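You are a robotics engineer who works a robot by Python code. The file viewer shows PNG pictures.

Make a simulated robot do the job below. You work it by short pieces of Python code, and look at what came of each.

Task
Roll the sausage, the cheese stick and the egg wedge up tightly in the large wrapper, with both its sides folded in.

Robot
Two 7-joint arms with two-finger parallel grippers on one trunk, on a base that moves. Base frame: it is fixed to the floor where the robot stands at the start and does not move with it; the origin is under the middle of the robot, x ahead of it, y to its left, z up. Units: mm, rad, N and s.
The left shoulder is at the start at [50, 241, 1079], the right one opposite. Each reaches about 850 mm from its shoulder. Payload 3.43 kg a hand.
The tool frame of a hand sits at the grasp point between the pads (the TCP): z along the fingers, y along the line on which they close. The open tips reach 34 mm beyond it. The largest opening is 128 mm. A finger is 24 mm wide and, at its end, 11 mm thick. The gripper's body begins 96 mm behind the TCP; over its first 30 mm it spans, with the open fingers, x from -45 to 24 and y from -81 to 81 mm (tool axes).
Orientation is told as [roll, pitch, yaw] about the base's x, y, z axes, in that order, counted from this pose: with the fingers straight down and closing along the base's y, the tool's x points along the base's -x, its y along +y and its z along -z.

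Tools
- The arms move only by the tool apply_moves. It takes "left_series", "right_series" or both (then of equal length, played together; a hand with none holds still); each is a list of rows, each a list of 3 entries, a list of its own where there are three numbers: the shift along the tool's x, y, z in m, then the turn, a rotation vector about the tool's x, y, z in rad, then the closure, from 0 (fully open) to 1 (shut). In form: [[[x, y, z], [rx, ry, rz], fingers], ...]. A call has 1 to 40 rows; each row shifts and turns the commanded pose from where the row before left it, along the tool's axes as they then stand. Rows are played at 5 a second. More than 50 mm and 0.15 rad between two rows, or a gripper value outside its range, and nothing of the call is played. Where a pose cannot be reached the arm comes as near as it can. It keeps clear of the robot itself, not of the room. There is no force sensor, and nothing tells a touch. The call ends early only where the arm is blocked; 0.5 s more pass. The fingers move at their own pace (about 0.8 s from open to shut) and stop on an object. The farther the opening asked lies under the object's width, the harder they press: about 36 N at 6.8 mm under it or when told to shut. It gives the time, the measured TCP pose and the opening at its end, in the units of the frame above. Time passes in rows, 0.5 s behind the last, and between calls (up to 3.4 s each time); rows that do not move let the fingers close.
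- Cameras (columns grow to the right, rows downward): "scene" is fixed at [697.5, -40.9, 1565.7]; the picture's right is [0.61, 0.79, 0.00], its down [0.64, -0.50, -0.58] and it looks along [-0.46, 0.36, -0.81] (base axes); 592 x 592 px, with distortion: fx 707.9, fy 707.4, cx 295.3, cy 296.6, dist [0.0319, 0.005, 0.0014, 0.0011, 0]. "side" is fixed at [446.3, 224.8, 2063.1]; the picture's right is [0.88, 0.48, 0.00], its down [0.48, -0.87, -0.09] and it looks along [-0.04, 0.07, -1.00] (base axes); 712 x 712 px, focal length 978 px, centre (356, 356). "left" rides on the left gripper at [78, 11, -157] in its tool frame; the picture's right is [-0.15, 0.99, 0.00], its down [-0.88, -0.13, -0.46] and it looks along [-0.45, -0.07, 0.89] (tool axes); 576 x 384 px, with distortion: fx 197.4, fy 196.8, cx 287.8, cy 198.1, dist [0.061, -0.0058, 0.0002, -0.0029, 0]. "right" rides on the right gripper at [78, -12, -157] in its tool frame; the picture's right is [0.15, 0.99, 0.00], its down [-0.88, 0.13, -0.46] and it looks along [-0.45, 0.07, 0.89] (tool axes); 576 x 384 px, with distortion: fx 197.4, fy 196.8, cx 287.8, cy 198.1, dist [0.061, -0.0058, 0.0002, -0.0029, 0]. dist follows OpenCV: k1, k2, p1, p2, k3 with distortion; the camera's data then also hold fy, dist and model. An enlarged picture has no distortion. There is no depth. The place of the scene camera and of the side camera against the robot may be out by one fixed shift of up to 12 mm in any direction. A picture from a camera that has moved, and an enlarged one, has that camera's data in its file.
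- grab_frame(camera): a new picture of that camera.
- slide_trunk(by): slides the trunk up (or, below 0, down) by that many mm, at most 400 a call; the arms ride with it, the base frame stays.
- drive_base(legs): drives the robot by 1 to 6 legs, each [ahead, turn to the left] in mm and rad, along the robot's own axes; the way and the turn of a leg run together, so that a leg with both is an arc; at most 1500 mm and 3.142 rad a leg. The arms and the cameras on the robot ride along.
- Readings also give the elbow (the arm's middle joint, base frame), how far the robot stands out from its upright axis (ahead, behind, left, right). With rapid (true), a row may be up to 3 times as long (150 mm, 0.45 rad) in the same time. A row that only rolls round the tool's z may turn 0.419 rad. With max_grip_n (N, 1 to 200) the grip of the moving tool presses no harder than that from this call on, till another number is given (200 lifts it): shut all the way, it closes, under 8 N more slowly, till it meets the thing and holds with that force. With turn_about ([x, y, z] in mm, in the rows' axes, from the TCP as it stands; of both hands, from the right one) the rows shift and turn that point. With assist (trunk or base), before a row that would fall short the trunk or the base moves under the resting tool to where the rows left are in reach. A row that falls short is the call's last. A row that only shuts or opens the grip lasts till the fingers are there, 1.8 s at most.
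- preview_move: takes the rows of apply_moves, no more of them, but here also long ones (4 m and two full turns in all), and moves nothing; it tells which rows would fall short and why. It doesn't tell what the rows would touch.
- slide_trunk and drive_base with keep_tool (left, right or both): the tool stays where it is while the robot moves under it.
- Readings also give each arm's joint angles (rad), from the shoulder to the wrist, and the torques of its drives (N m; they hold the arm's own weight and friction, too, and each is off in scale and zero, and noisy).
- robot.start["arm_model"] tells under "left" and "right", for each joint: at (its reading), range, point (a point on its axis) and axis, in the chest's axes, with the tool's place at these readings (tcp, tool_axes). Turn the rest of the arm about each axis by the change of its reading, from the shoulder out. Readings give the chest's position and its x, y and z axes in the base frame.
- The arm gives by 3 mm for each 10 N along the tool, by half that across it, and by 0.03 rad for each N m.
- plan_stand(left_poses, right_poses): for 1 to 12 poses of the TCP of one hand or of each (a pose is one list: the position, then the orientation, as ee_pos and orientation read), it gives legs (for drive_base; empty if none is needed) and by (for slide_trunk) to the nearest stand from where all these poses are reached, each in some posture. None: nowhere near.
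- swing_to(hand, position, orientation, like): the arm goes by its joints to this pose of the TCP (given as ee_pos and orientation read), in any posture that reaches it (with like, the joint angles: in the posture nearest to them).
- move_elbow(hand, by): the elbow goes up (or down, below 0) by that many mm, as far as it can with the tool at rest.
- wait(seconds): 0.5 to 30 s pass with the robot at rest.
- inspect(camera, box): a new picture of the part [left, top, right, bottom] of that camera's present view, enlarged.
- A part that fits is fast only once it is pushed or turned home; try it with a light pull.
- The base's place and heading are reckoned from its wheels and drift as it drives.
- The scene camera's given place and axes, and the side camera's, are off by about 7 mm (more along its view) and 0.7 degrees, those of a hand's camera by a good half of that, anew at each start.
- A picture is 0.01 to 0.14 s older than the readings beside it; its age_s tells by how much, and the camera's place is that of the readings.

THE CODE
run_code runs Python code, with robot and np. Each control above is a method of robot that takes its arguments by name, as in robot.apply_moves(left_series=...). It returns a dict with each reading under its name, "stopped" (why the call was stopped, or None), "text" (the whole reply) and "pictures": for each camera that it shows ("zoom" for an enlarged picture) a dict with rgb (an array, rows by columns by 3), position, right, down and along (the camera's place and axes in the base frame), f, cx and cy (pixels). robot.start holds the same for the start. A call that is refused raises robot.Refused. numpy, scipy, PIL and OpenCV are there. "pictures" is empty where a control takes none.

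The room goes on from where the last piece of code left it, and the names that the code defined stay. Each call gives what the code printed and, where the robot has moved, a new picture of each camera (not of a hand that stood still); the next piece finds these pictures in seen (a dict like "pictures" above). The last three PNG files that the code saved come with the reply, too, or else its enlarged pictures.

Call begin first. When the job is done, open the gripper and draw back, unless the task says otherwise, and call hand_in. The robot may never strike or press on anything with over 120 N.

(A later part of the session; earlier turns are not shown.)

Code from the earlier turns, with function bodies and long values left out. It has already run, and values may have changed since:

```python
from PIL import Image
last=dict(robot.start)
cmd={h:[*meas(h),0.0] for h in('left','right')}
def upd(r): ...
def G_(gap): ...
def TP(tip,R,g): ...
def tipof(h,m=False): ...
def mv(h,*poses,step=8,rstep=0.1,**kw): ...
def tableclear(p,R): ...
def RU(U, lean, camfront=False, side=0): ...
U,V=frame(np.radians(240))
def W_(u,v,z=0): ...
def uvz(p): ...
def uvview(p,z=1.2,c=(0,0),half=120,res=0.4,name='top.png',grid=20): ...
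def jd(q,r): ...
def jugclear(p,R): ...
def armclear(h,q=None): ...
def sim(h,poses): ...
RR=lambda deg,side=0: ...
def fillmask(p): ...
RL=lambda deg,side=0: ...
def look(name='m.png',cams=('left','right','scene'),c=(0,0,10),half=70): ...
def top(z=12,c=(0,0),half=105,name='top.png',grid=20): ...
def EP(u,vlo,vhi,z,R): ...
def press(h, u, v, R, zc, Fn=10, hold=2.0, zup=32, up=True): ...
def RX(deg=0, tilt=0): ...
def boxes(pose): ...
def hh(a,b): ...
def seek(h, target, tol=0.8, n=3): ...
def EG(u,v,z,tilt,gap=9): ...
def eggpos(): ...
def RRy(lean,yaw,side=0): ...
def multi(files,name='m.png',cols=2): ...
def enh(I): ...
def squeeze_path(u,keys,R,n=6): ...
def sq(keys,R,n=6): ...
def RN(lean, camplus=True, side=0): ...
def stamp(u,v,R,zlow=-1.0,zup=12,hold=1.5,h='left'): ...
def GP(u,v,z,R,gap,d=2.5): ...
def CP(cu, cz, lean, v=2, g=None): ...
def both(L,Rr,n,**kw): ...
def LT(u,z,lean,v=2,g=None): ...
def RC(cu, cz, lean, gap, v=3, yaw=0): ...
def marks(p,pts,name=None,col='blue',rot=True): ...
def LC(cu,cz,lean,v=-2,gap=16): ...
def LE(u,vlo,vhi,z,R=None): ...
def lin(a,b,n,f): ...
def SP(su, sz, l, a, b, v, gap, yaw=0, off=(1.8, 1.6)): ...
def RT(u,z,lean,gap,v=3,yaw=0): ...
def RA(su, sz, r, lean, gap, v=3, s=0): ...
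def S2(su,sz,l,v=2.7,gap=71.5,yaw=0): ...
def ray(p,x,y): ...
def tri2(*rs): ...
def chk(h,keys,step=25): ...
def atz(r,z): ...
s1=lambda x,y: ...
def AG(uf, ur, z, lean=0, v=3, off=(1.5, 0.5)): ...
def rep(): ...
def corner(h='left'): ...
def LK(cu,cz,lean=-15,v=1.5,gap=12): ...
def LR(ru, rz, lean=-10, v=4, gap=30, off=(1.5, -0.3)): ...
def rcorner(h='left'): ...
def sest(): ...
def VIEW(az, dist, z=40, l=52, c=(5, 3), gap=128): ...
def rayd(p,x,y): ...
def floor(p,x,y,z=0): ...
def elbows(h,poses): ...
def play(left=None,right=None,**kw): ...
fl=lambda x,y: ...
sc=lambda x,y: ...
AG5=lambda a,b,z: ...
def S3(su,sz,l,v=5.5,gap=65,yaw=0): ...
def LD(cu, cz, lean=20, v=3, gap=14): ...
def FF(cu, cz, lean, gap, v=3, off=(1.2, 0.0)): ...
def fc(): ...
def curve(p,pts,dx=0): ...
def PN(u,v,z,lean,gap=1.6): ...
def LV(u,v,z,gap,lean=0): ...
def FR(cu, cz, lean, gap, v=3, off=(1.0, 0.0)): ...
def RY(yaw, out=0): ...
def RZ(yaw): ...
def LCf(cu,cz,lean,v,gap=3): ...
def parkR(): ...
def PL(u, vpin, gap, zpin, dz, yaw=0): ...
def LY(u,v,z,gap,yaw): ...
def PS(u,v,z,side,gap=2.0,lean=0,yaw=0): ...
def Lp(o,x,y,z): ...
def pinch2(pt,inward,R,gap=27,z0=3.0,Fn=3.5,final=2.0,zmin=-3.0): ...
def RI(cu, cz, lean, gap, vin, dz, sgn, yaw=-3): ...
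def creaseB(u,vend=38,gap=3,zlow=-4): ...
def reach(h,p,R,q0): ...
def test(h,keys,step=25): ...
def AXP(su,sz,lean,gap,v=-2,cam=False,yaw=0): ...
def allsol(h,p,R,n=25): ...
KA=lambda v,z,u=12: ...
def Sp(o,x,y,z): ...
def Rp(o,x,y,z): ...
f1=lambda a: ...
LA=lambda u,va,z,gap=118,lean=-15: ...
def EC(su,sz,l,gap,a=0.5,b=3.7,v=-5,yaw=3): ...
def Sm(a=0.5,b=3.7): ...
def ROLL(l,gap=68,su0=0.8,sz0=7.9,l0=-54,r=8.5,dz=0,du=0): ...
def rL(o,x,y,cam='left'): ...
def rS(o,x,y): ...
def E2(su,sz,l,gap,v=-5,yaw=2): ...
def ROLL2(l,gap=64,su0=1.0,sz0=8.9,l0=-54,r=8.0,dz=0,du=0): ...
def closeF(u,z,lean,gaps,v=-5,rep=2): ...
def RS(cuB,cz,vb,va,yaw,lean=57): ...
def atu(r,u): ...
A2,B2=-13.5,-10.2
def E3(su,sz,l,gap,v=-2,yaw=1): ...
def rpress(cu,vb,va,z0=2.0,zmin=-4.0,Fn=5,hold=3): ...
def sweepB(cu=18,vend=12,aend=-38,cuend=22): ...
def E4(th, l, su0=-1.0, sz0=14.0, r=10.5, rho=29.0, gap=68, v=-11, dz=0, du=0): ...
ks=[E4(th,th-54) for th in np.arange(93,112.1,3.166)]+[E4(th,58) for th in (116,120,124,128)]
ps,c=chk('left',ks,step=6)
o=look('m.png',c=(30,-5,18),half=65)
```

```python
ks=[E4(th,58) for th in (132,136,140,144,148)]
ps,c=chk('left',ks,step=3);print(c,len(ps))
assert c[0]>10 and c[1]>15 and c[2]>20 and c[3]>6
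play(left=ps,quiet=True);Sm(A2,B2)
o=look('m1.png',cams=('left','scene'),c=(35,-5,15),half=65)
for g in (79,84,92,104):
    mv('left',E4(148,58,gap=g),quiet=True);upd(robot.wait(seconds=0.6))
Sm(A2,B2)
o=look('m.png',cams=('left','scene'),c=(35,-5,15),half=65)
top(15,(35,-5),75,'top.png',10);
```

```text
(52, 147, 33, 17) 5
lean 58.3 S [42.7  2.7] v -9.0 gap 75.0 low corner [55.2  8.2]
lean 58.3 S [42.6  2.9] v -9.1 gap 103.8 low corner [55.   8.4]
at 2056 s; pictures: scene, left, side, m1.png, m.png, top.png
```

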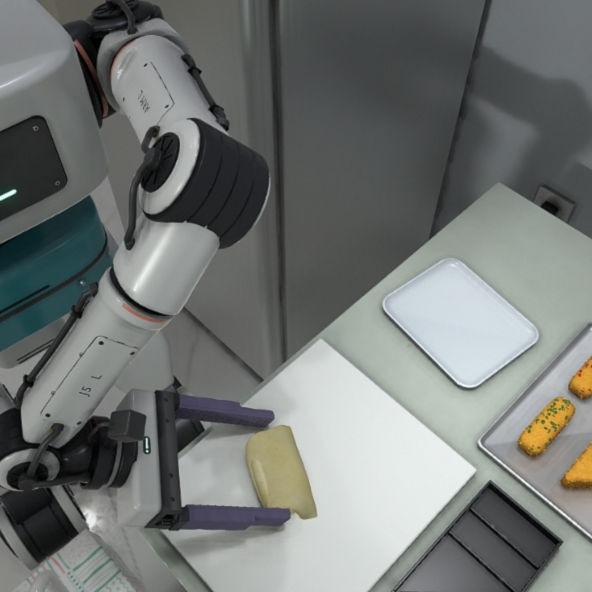

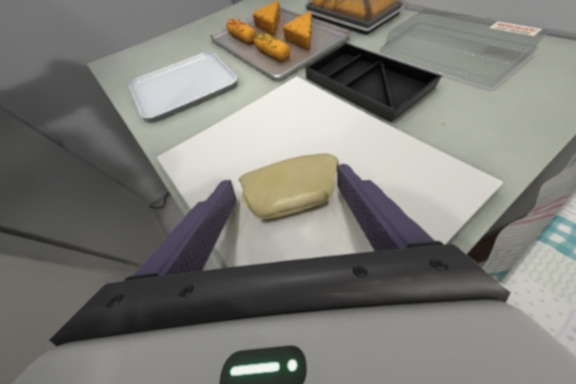

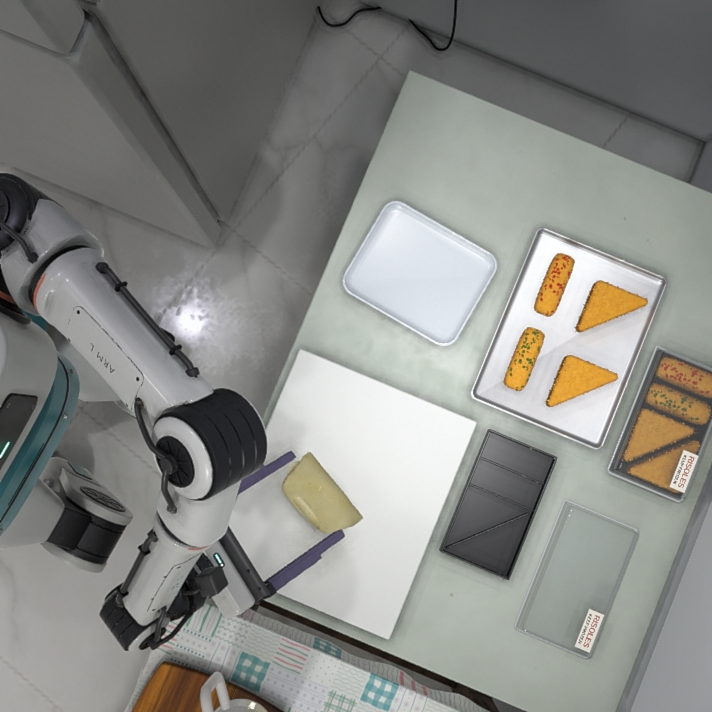

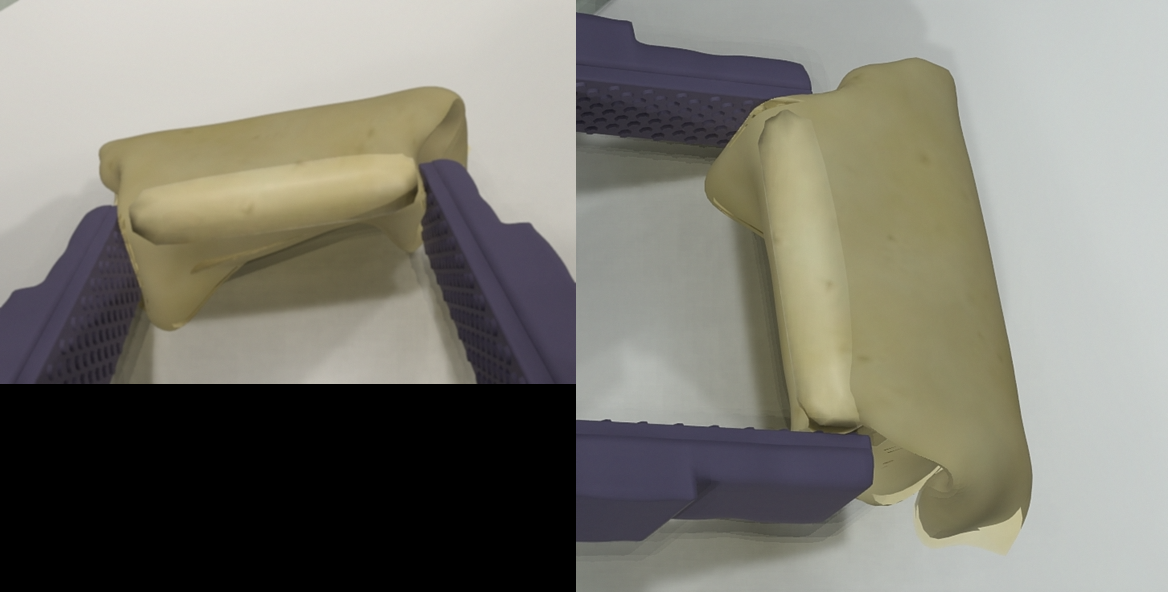

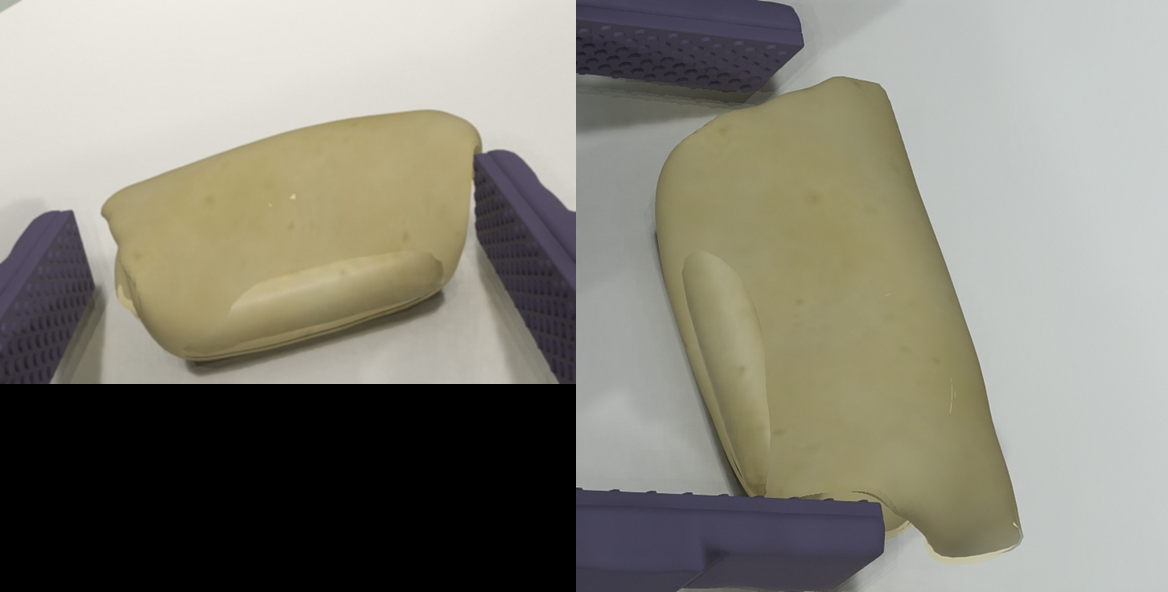

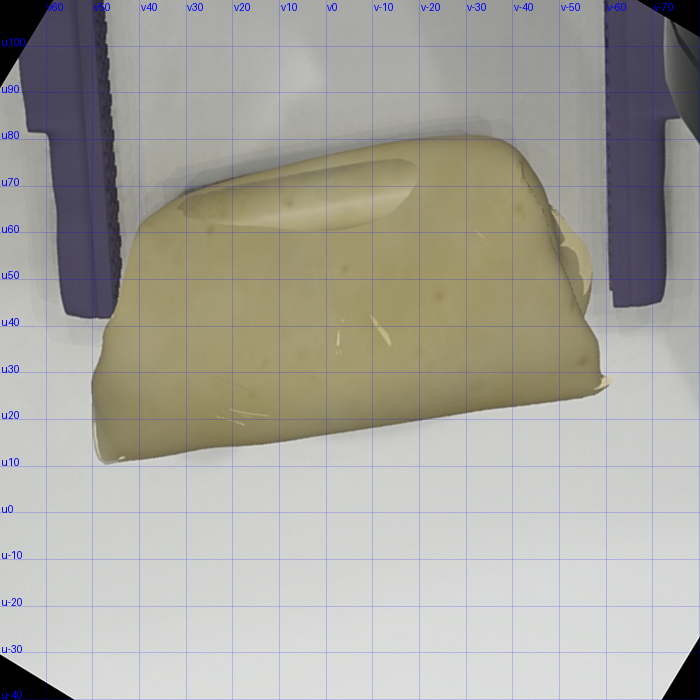

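```python
mv('left',E4(148,58,gap=120),quiet=True);upd(robot.wait(seconds=0.6))
p=cmd['left']
mv('left',(p[0]+np.array([0,0,25.])+12*U,p[1],p[2]),step=5,quiet=True)
ps,c=chk('left',[PS(70,-5,75,0,120,40),PS(40,-5,90,0,120,10),PS(-10,-5,90,0,120,-20)],step=12);print(c)
play(left=ps,quiet=True)
o=look('m.png',c=(45,-5,15),half=70)
top(15,(45,-5),75,'top.png',10);
```

```text
(64, 111, 26, 64)
at 2063 s; pictures: scene, left, side, m.png, top.png
```

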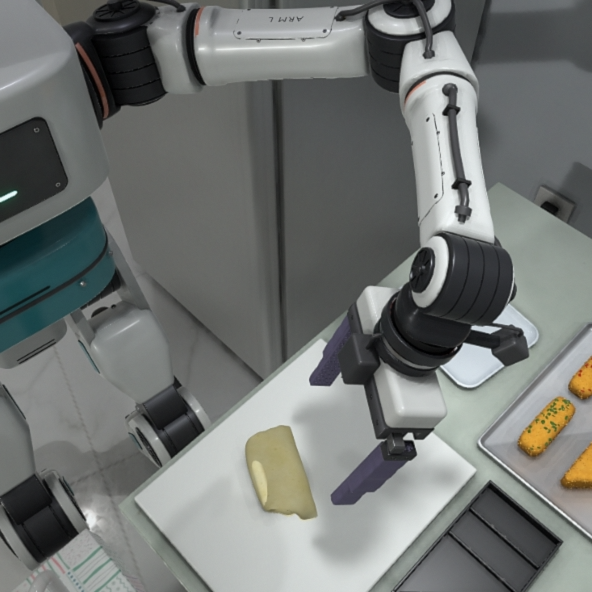

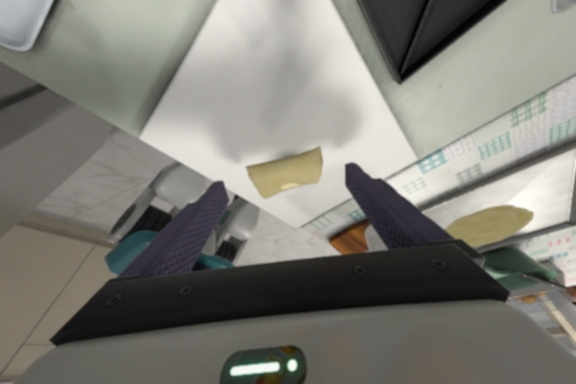

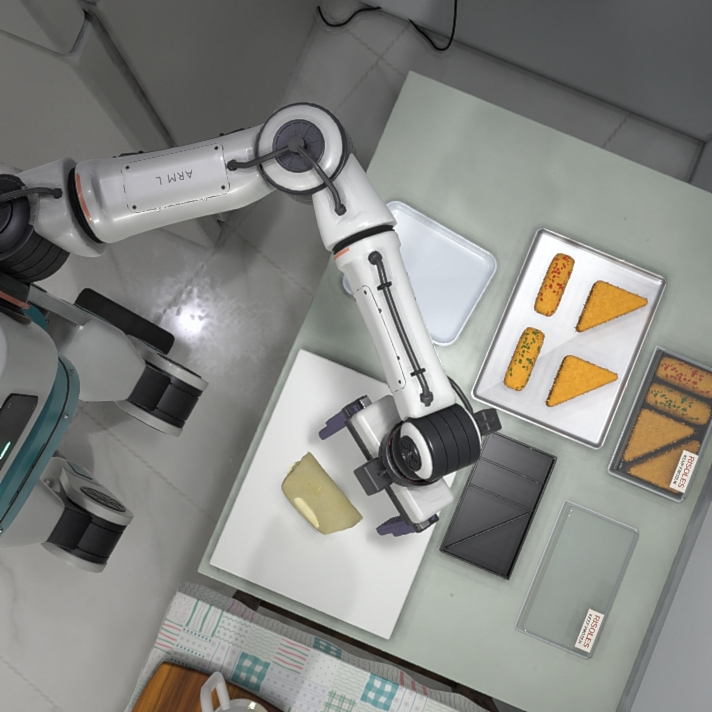

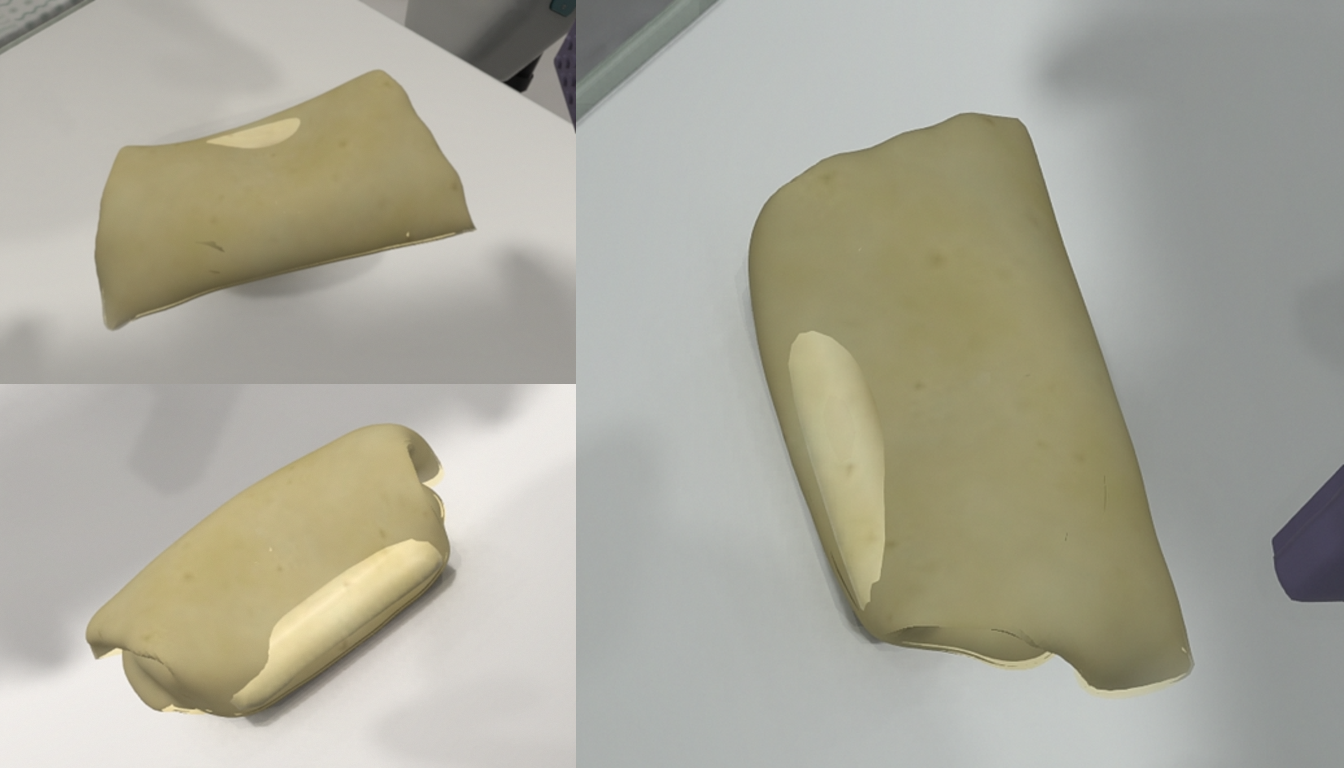

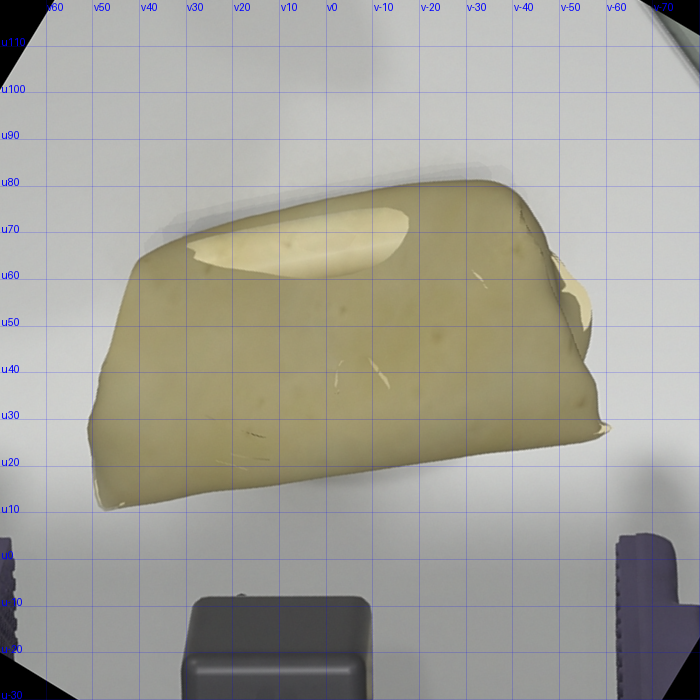

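```python
ps,c=chk('left',[PS(-25,-5,50,0,120,-45),PS(-22,-8,18,0,120,-53)],step=10);print(c)
assert c[3]>6
play(left=ps,quiet=True)
o=look('m.png',cams=('left',),c=(25,-5,15),half=55)
Image.open('m.png').resize((1152,768),Image.LANCZOS).save('m.png')
```

```text
(364, 401, 267, 39)
at 2065 s; pictures: scene, left, side, m.png
```

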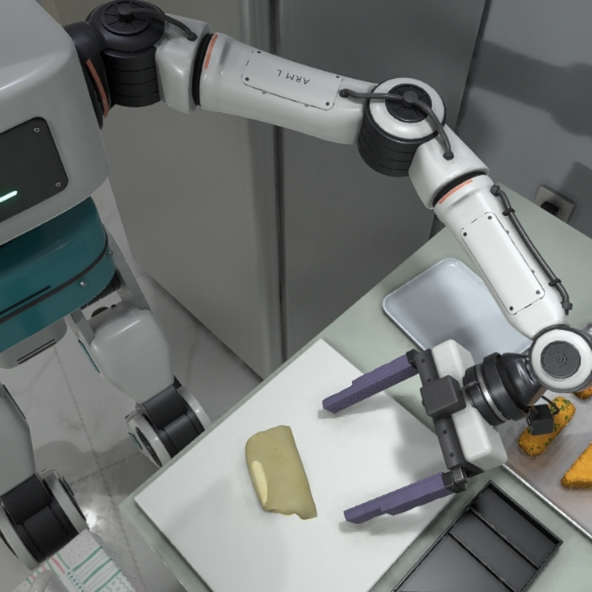

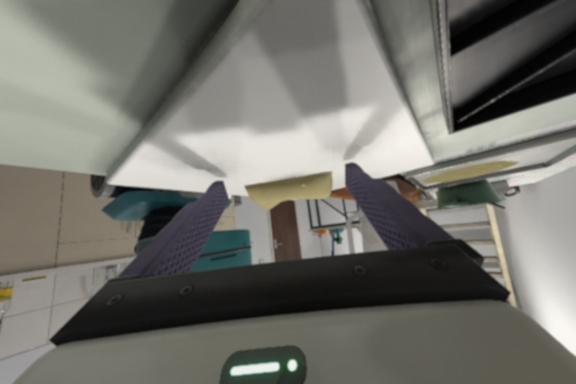

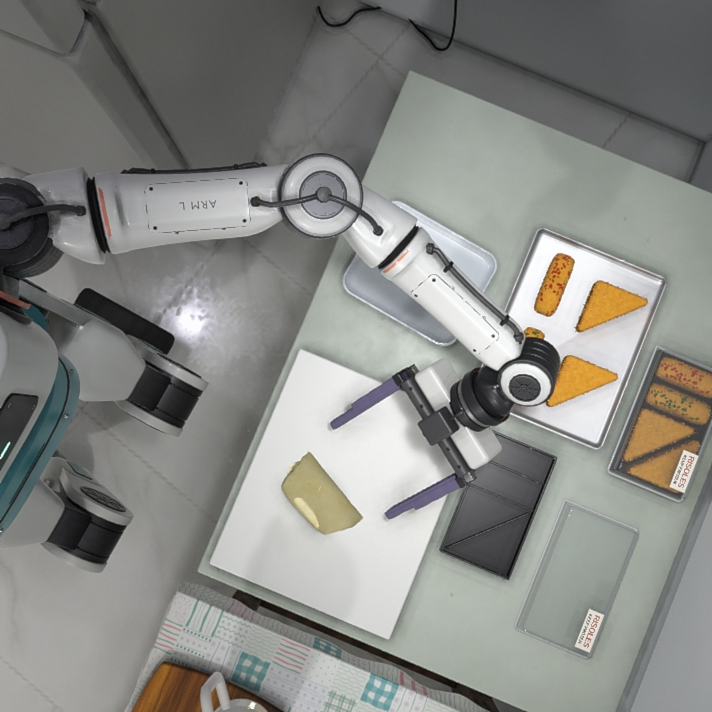

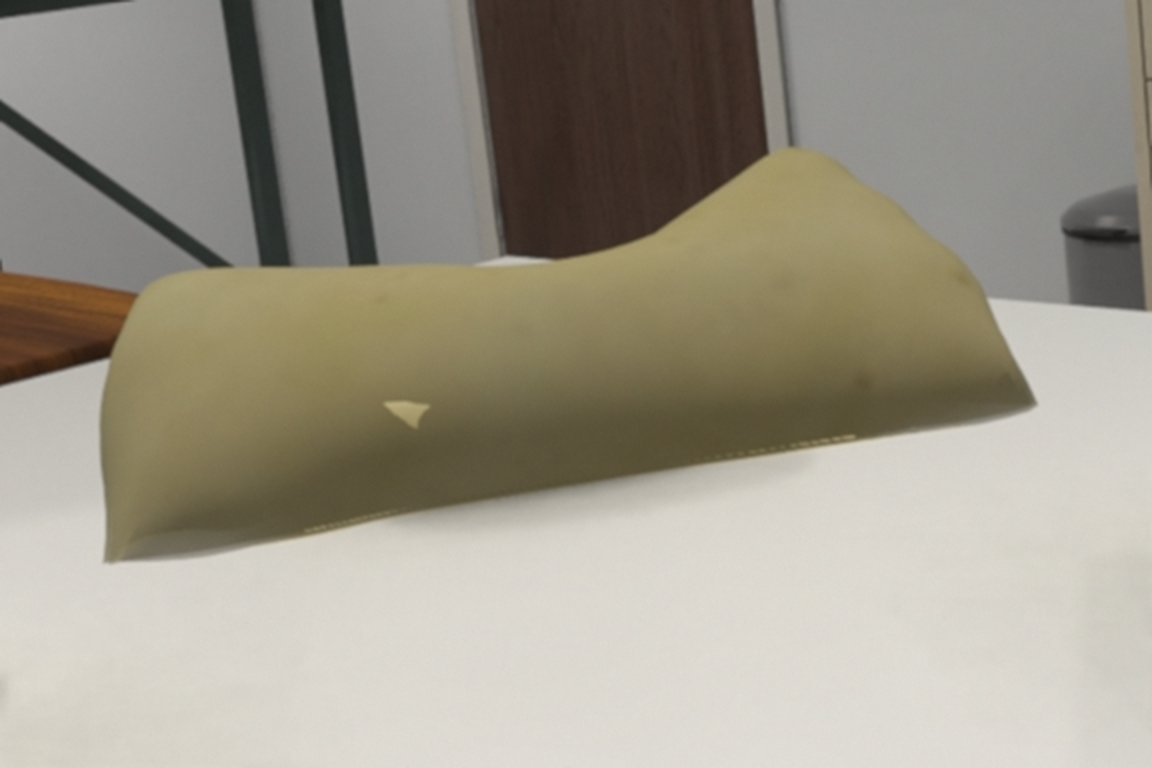

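```python
def E5(su,sz,l,gap,v=-3,yaw=1):
    # left end clamp that holds the sausage centre (su,sz) 9 mm inside the tip face and 7 mm to the low side when leaning forward
    r=np.radians(l);ax=np.array([-np.sin(r),-np.cos(r)]);la=np.array([np.cos(r),-np.sin(r)])
    d=A5*ax+B5*la
    R=RZ(yaw)@RL(l)
    P=W_(su,v,sz)+RZ(yaw)@(d[0]*U)+np.array([0,0,d[1]])+(-0.5)*U+np.array([0,0,-1.0])
    return TP(P,R,G_(gap))
A5,B5=7.0,-6.5
for su,l,yaw in [(70,58,9),(70,50,9),(70,45,9),(50,58,1),(45,58,-2),(40,60,-2),(40,62,-2)]:
    p=E5(su,11,l,110,yaw=yaw);t=uvz(p[0]+34*p[1][:,2])
    print(su,l,yaw,t.round(1),'low',round(t[2]-12*np.sin(np.radians(l)),1),round(jugclear(p[0],p[1])),round(tableclear(p[0],p[1])),round(hh(tuple(cmd['right']),p)))
```

```text
70 58 9 [60.2 -4.5 11.8] low 1.6 11 11 138
70 50 9 [60.1 -4.5 10.5] low 1.3 13 34 136
70 45 9 [60.1 -4.5  9.6] low 1.2 22 48 138
50 58 1 [40.1 -3.2 11.8] low 1.6 31 11 152
45 58 -2 [35.1 -2.7 11.8] low 1.6 38 11 158
40 60 -2 [30.2 -2.7 12.1] low 1.7 40 6 162
40 62 -2 [30.3 -2.7 12.5] low 1.9 39 0 161
at 2065 s; pictures: none, as the robot has not moved
```

```python
ps,c=chk('left',[PS(-22,-5,55,0,80,-40),PS(30,-3,80,0,36,-10),PS(102,-3,70,0,36,0),PS(102,-3,30,0,36,0)],step=14);print(c)
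assert c[0]>10 and c[1]>15 and c[2]>20
play(left=ps,quiet=True);upd(robot.wait(seconds=1.0))
mv('left',PS(102,-3,1.5,0,36,0),step=4,quiet=True);print(uvz(tipof('left',True)),last['left_finger_gap'])
mv('left',PS(65,-3,1.5,0,36,0,-1),step=2.5,quiet=True);print(uvz(tipof('left',True)))
o=look('m1.png',c=(25,-5,15),half=70)
mv('left',PS(75,-3,4,0,36,0,-1),PS(80,-3,50,0,36,5,-1),step=6,quiet=True)
ps,c=chk('left',[PS(85,-3,55,0,60,35,-1),PS(85,-3,45,0,110,56,-1)],step=10);print(c)
assert c[0]>10 and c[1]>15 and c[2]>12
play(left=ps,quiet=True)
o=look('m.png',cams=('left','scene'),c=(25,-5,15),half=70)
top(15,(25,-5),75,'top.png',10);
```

```text
(172, 238, 98, 60)
[102.71257163  -1.59088263   1.20220997] 35.5
[64.75174462 -1.64761691  0.80212496]
(68, 97, 19, 51)
at 2081 s; pictures: scene, left, side, m1.png, m.png, top.png
```

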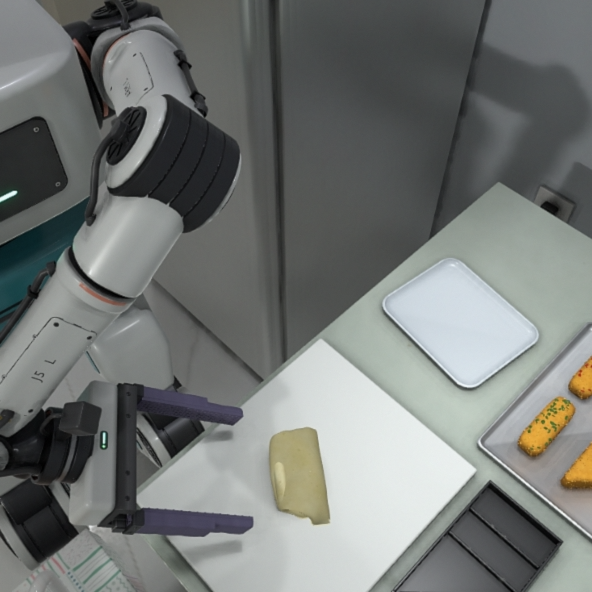

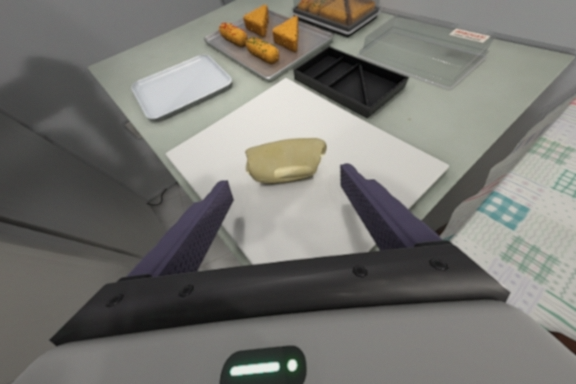

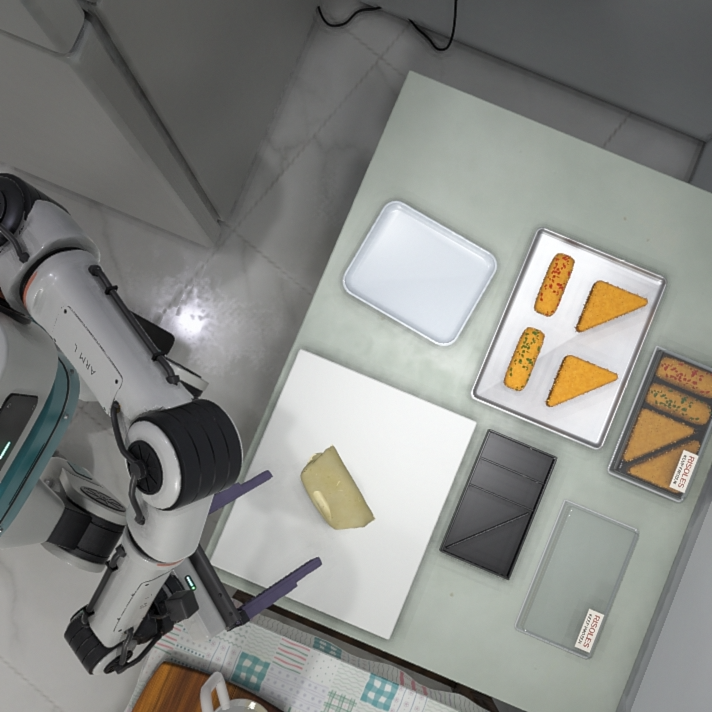

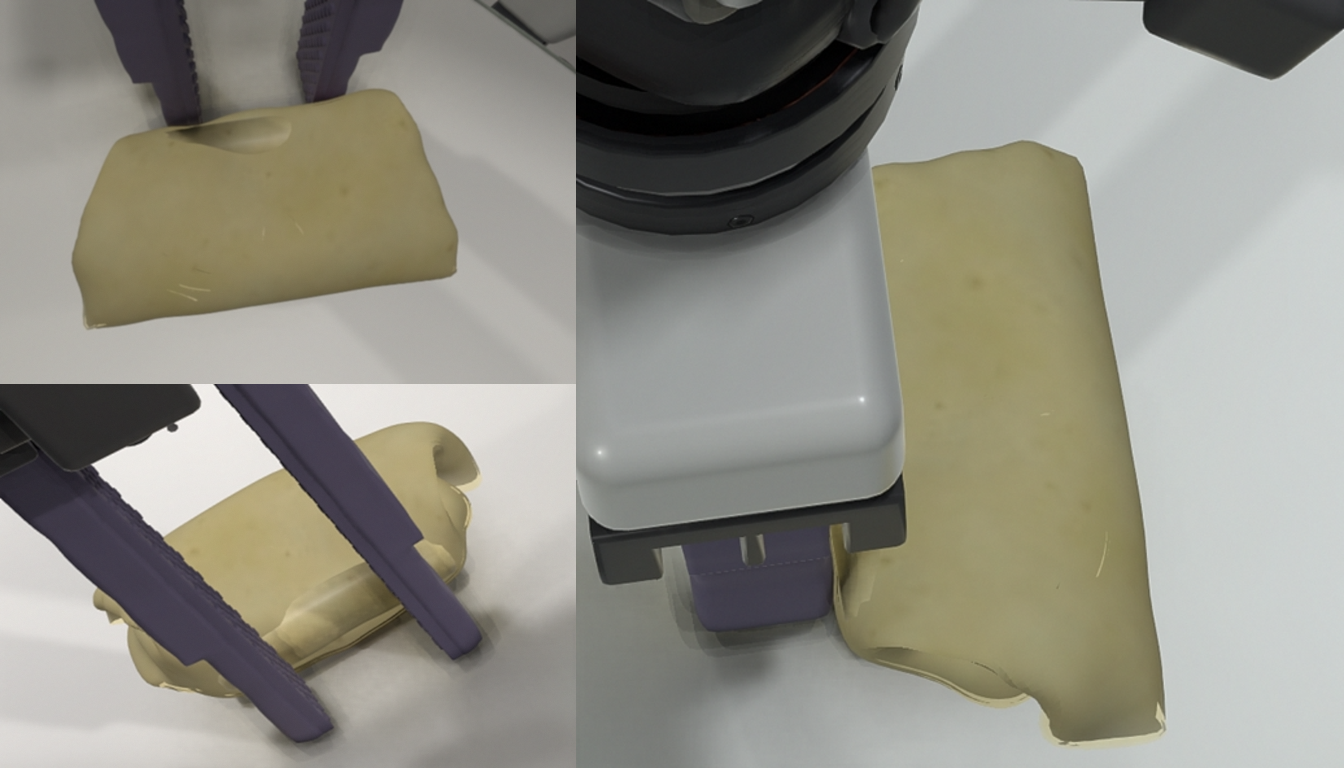

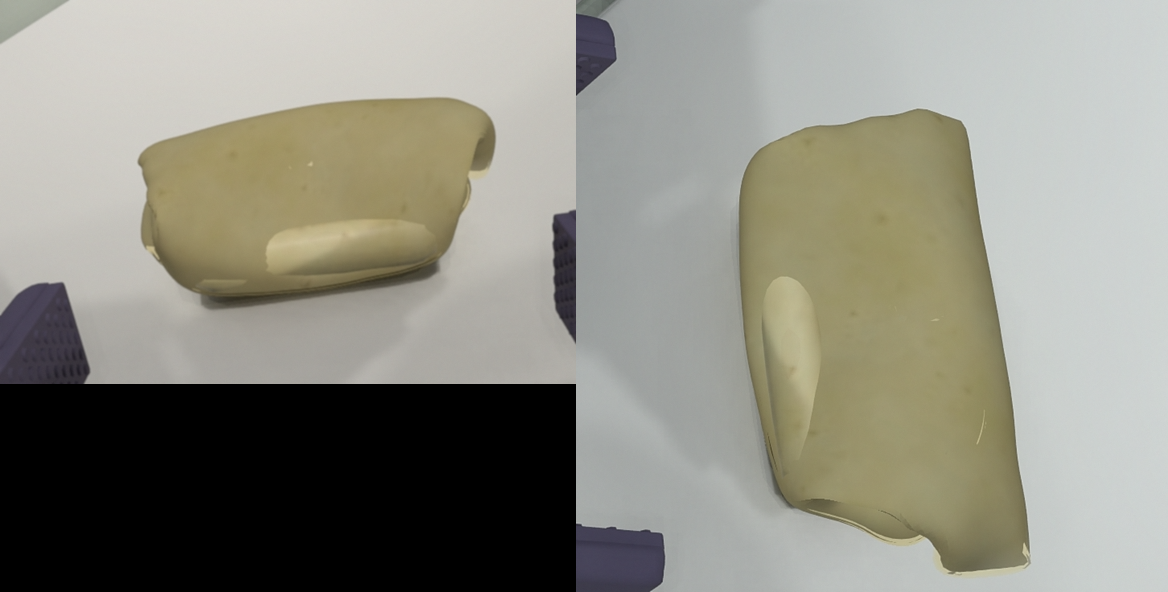

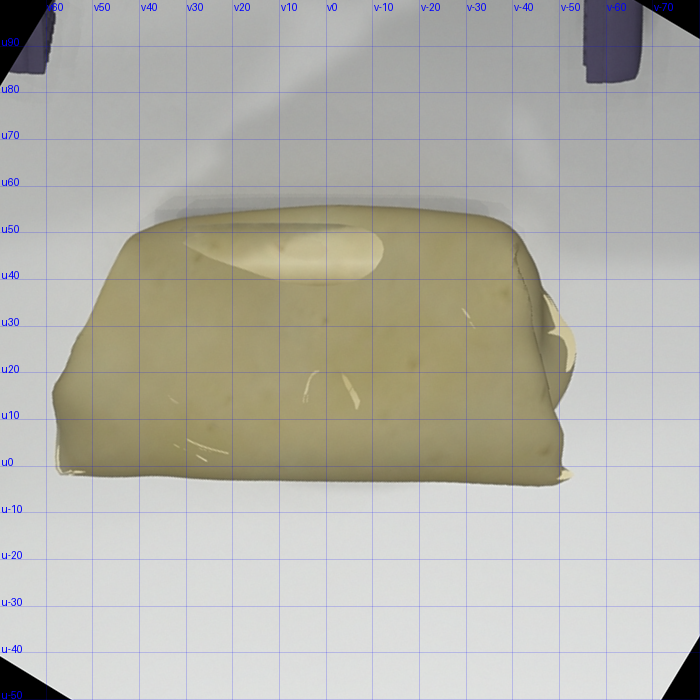

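```python
ps,c=chk('left',[E5(62,24,58,116,v=-0.5,yaw=-1),E5(46,13,58,116,v=-0.5,yaw=-1)],step=5);print(c)
assert c[0]>10 and c[1]>15 and c[2]>15 and c[3]>6
play(left=ps,quiet=True,max_grip_n=6);Sm(A5,B5)
for g in (104,94,86):
    mv('left',E5(46,13,58,g,v=-0.5,yaw=-1),quiet=True);upd(robot.wait(seconds=0.6))
Sm(A5,B5)
o=look('m.png',cams=('left','scene'),c=(25,0,15),half=70)
top(15,(25,0),75,'top.png',10);
```

```text
(49, 105, 18, 13)
lean 58.3 S [46.9 12.8] v 2.7 gap 116.2 low corner [43.9  4.4]
lean 58.2 S [46.9 12.6] v 2.6 gap 86.3 low corner [43.8  4.3]
at 2093 s; pictures: scene, left, side, m.png, top.png
```

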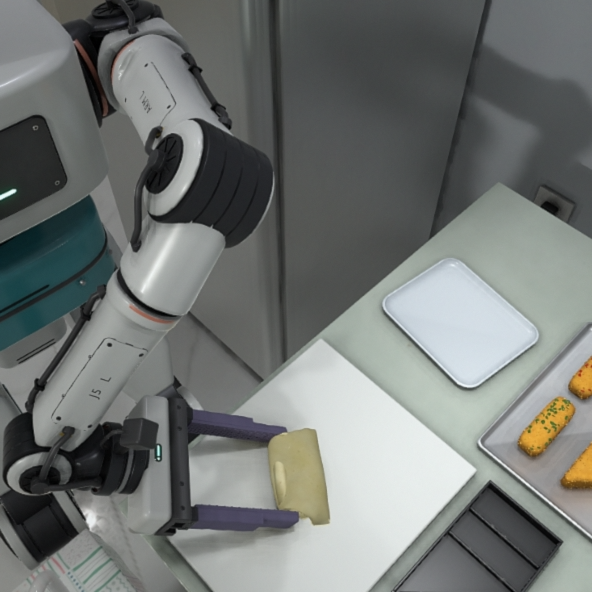

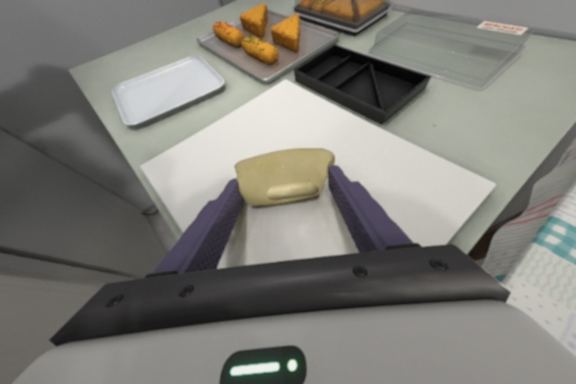

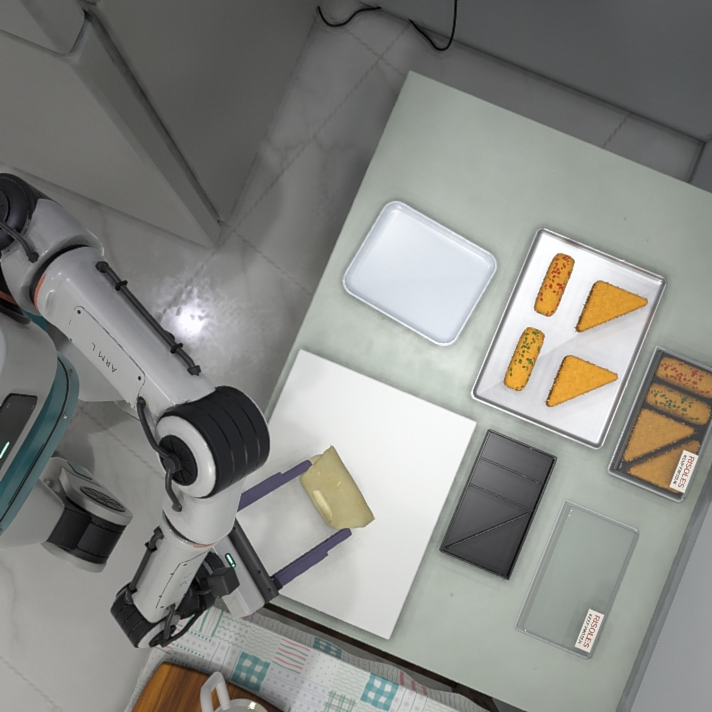

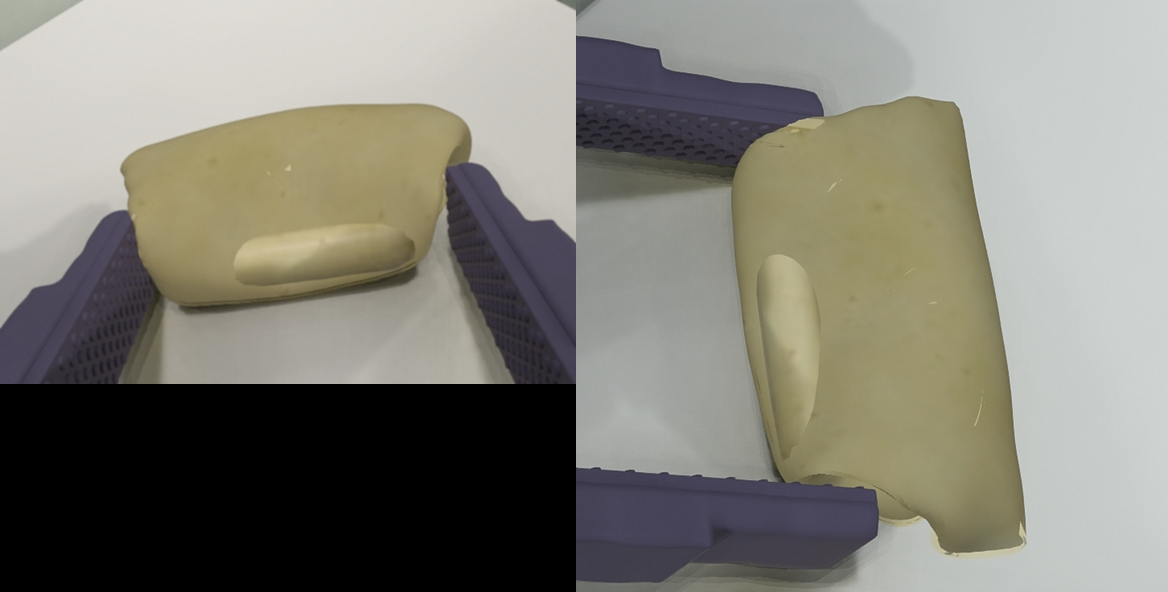

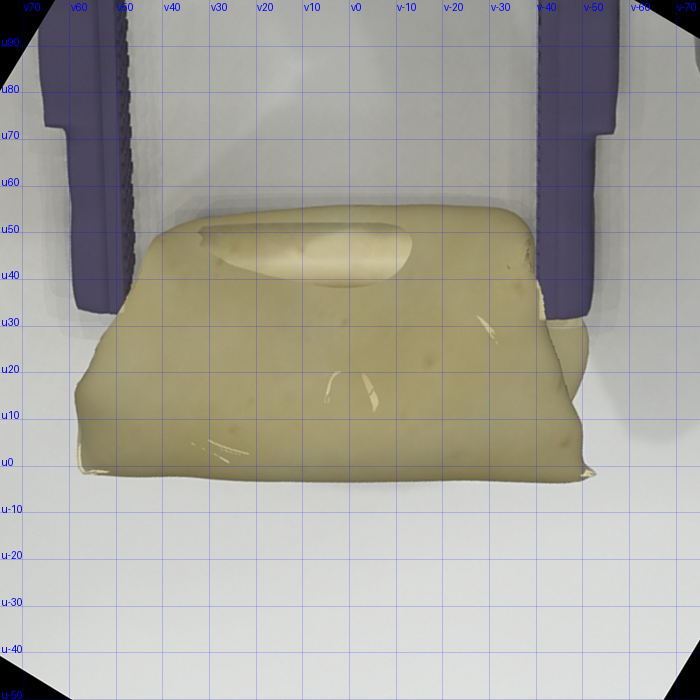

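```python
mv('left',E5(44.5,11.3,58,86,v=-2,yaw=-1),step=1,quiet=True);Sm(A5,B5)
for g in (78,68):
    mv('left',E5(44.5,11.3,58,g,v=-2,yaw=-1),quiet=True);upd(robot.wait(seconds=1.0));Sm(A5,B5)
def E6(th,l=None,eu=14.0,ez=11.3,r=10.5,rho=30.5,gap=68,v=-2,yaw=-1,du=0,dz=0):
    # th: roll angle (180 = landed); egg centre at eu when landed
    if l is None: l=th-122
    t=np.radians(th);e=eu-r*(np.pi-t)
    return E5(e-rho*np.cos(t)+du,ez+rho*np.sin(t)+dz,l,gap,v=v,yaw=yaw)
o=look('m1.png',cams=('left','scene'),c=(25,0,15),half=70)
if last['left_finger_gap']>71:
    ps,c=chk('left',[E6(th) for th in np.arange(176,134,-4.1)],step=6);print(c)
    play(left=ps,quiet=True);Sm(A5,B5)
    o=look('m.png',c=(20,0,18),half=70)
    top(15,(20,0),75,'top.png',10);
```

```text
lean 58.3 S [43.5 12. ] v 2.6 gap 86.4 low corner [40.5  3.6]
lean 58.3 S [43.6 12. ] v 2.4 gap 78.0 low corner [40.6  3.6]
lean 58.3 S [43.5 12. ] v 2.4 gap 74.9 low corner [40.5  3.6]
(51, 154, 41, 25)
lean 13.3 S [25.2 35.5] v 1.2 gap 74.4 low corner [28.9 27.5]
at 2103 s; pictures: scene, left, side, m1.png, m.png, top.png
```

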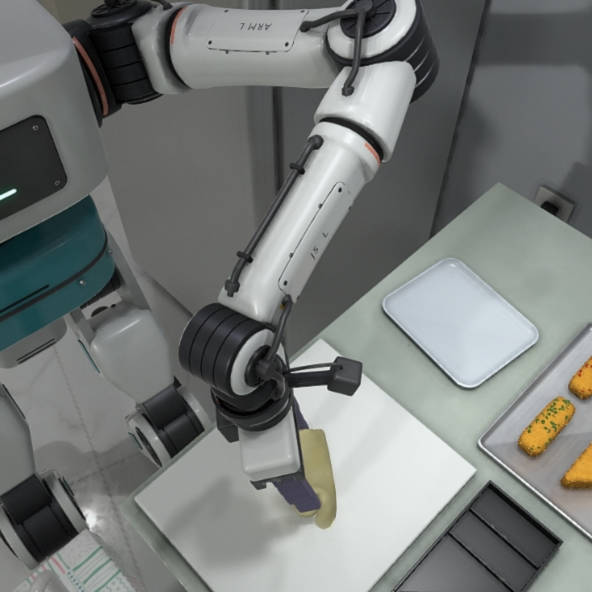

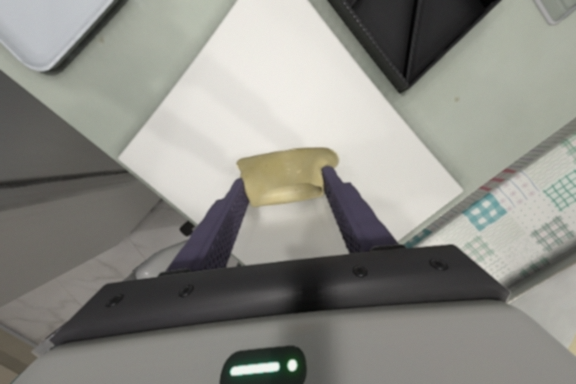

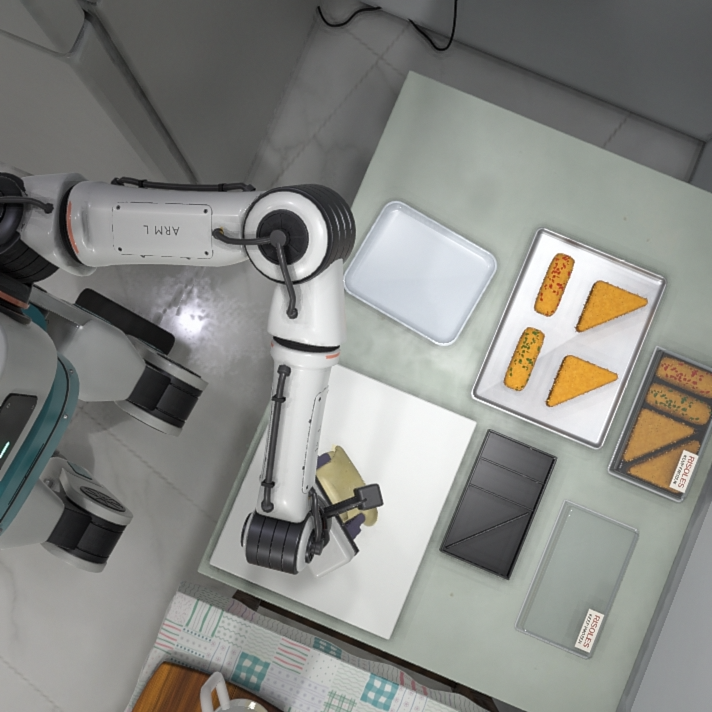

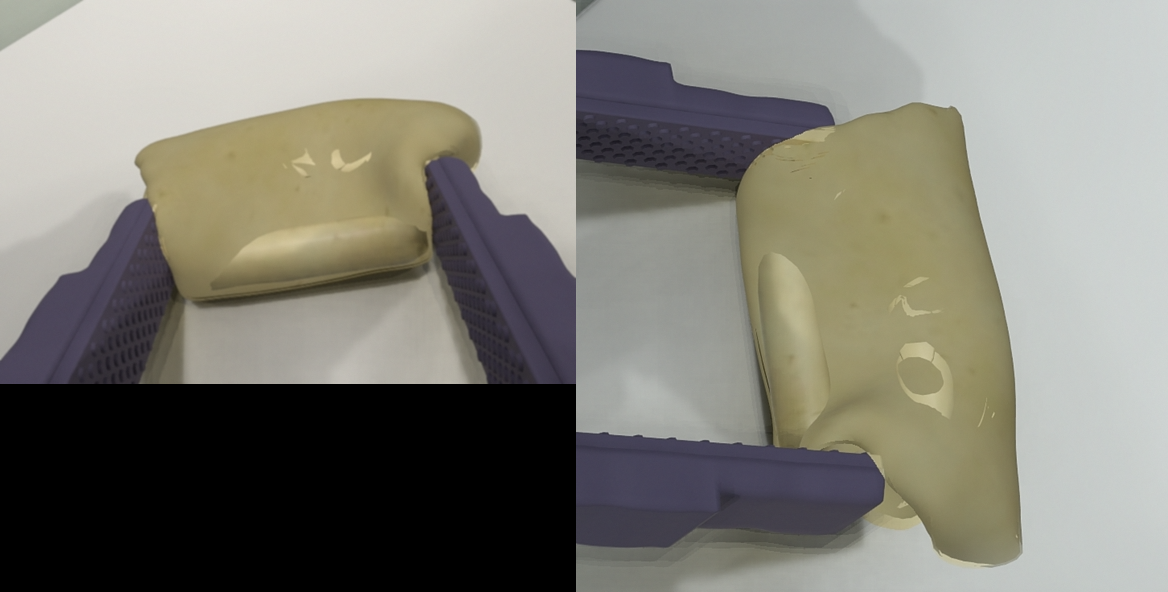

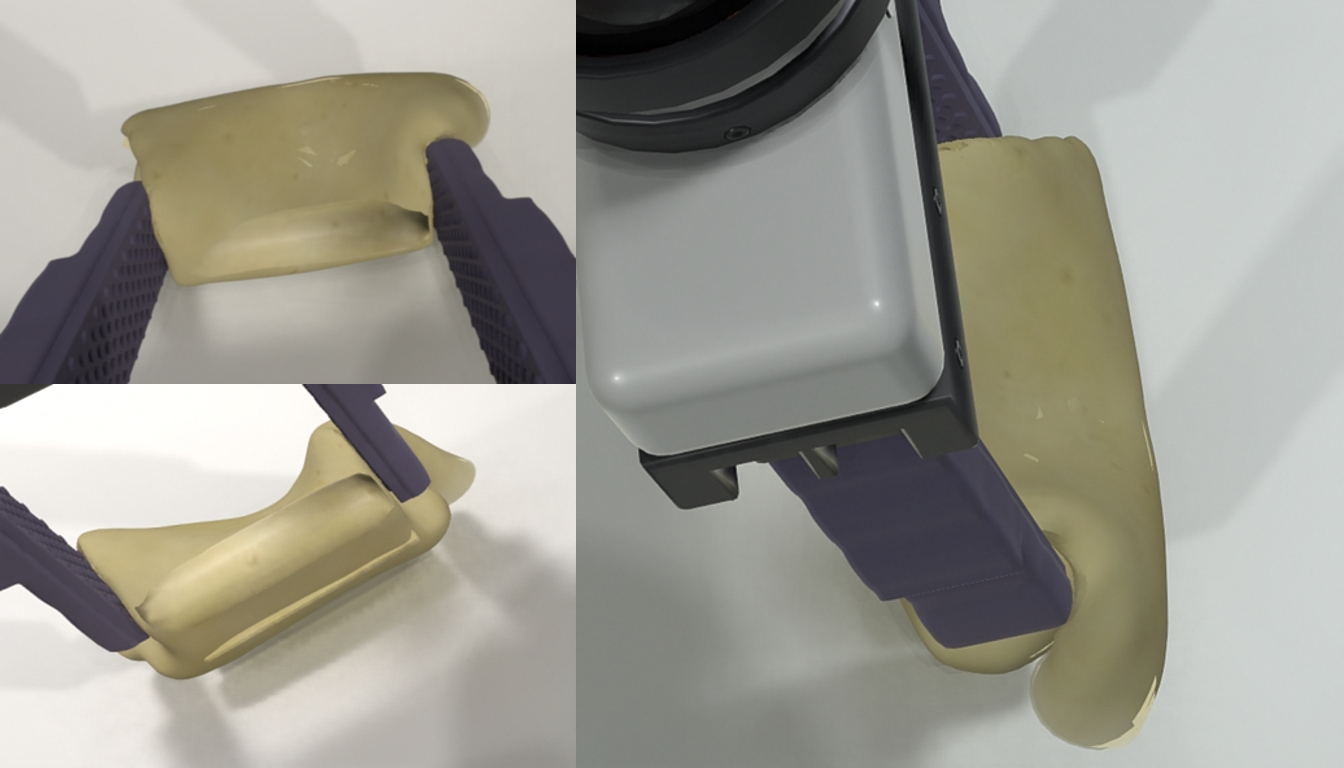

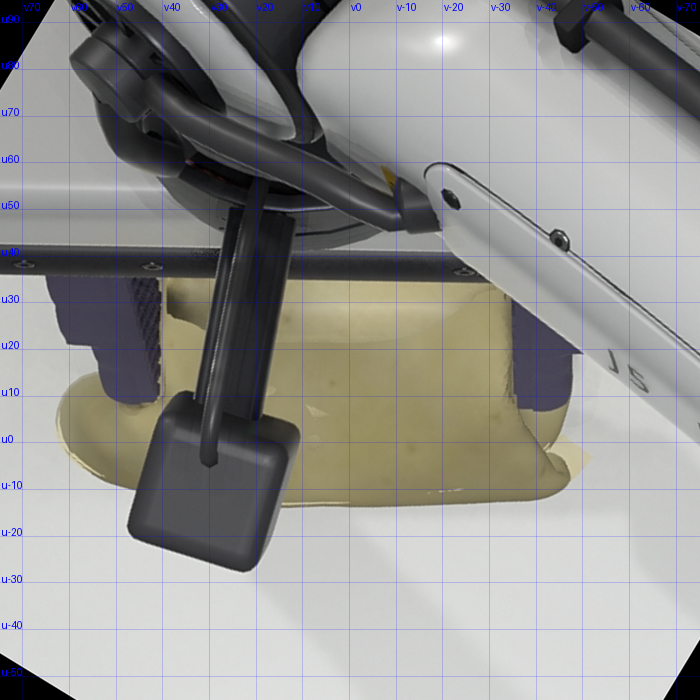

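```python
ps,c=chk('left',[E6(th) for th in np.arange(131,89,-4.1)],step=6);print(c)
play(left=ps,quiet=True);Sm(A5,B5)
o=look('m.png',c=(0,0,18),half=70)
top(15,(0,0),75,'top.png',10);
```

```text
(198, 275, 146, 122)
lean -31.2 S [-1.  41.5] v 2.2 gap 74.4 low corner [-13.2  25.9]
at 2110 s; pictures: scene, left, side, m.png, top.png
```

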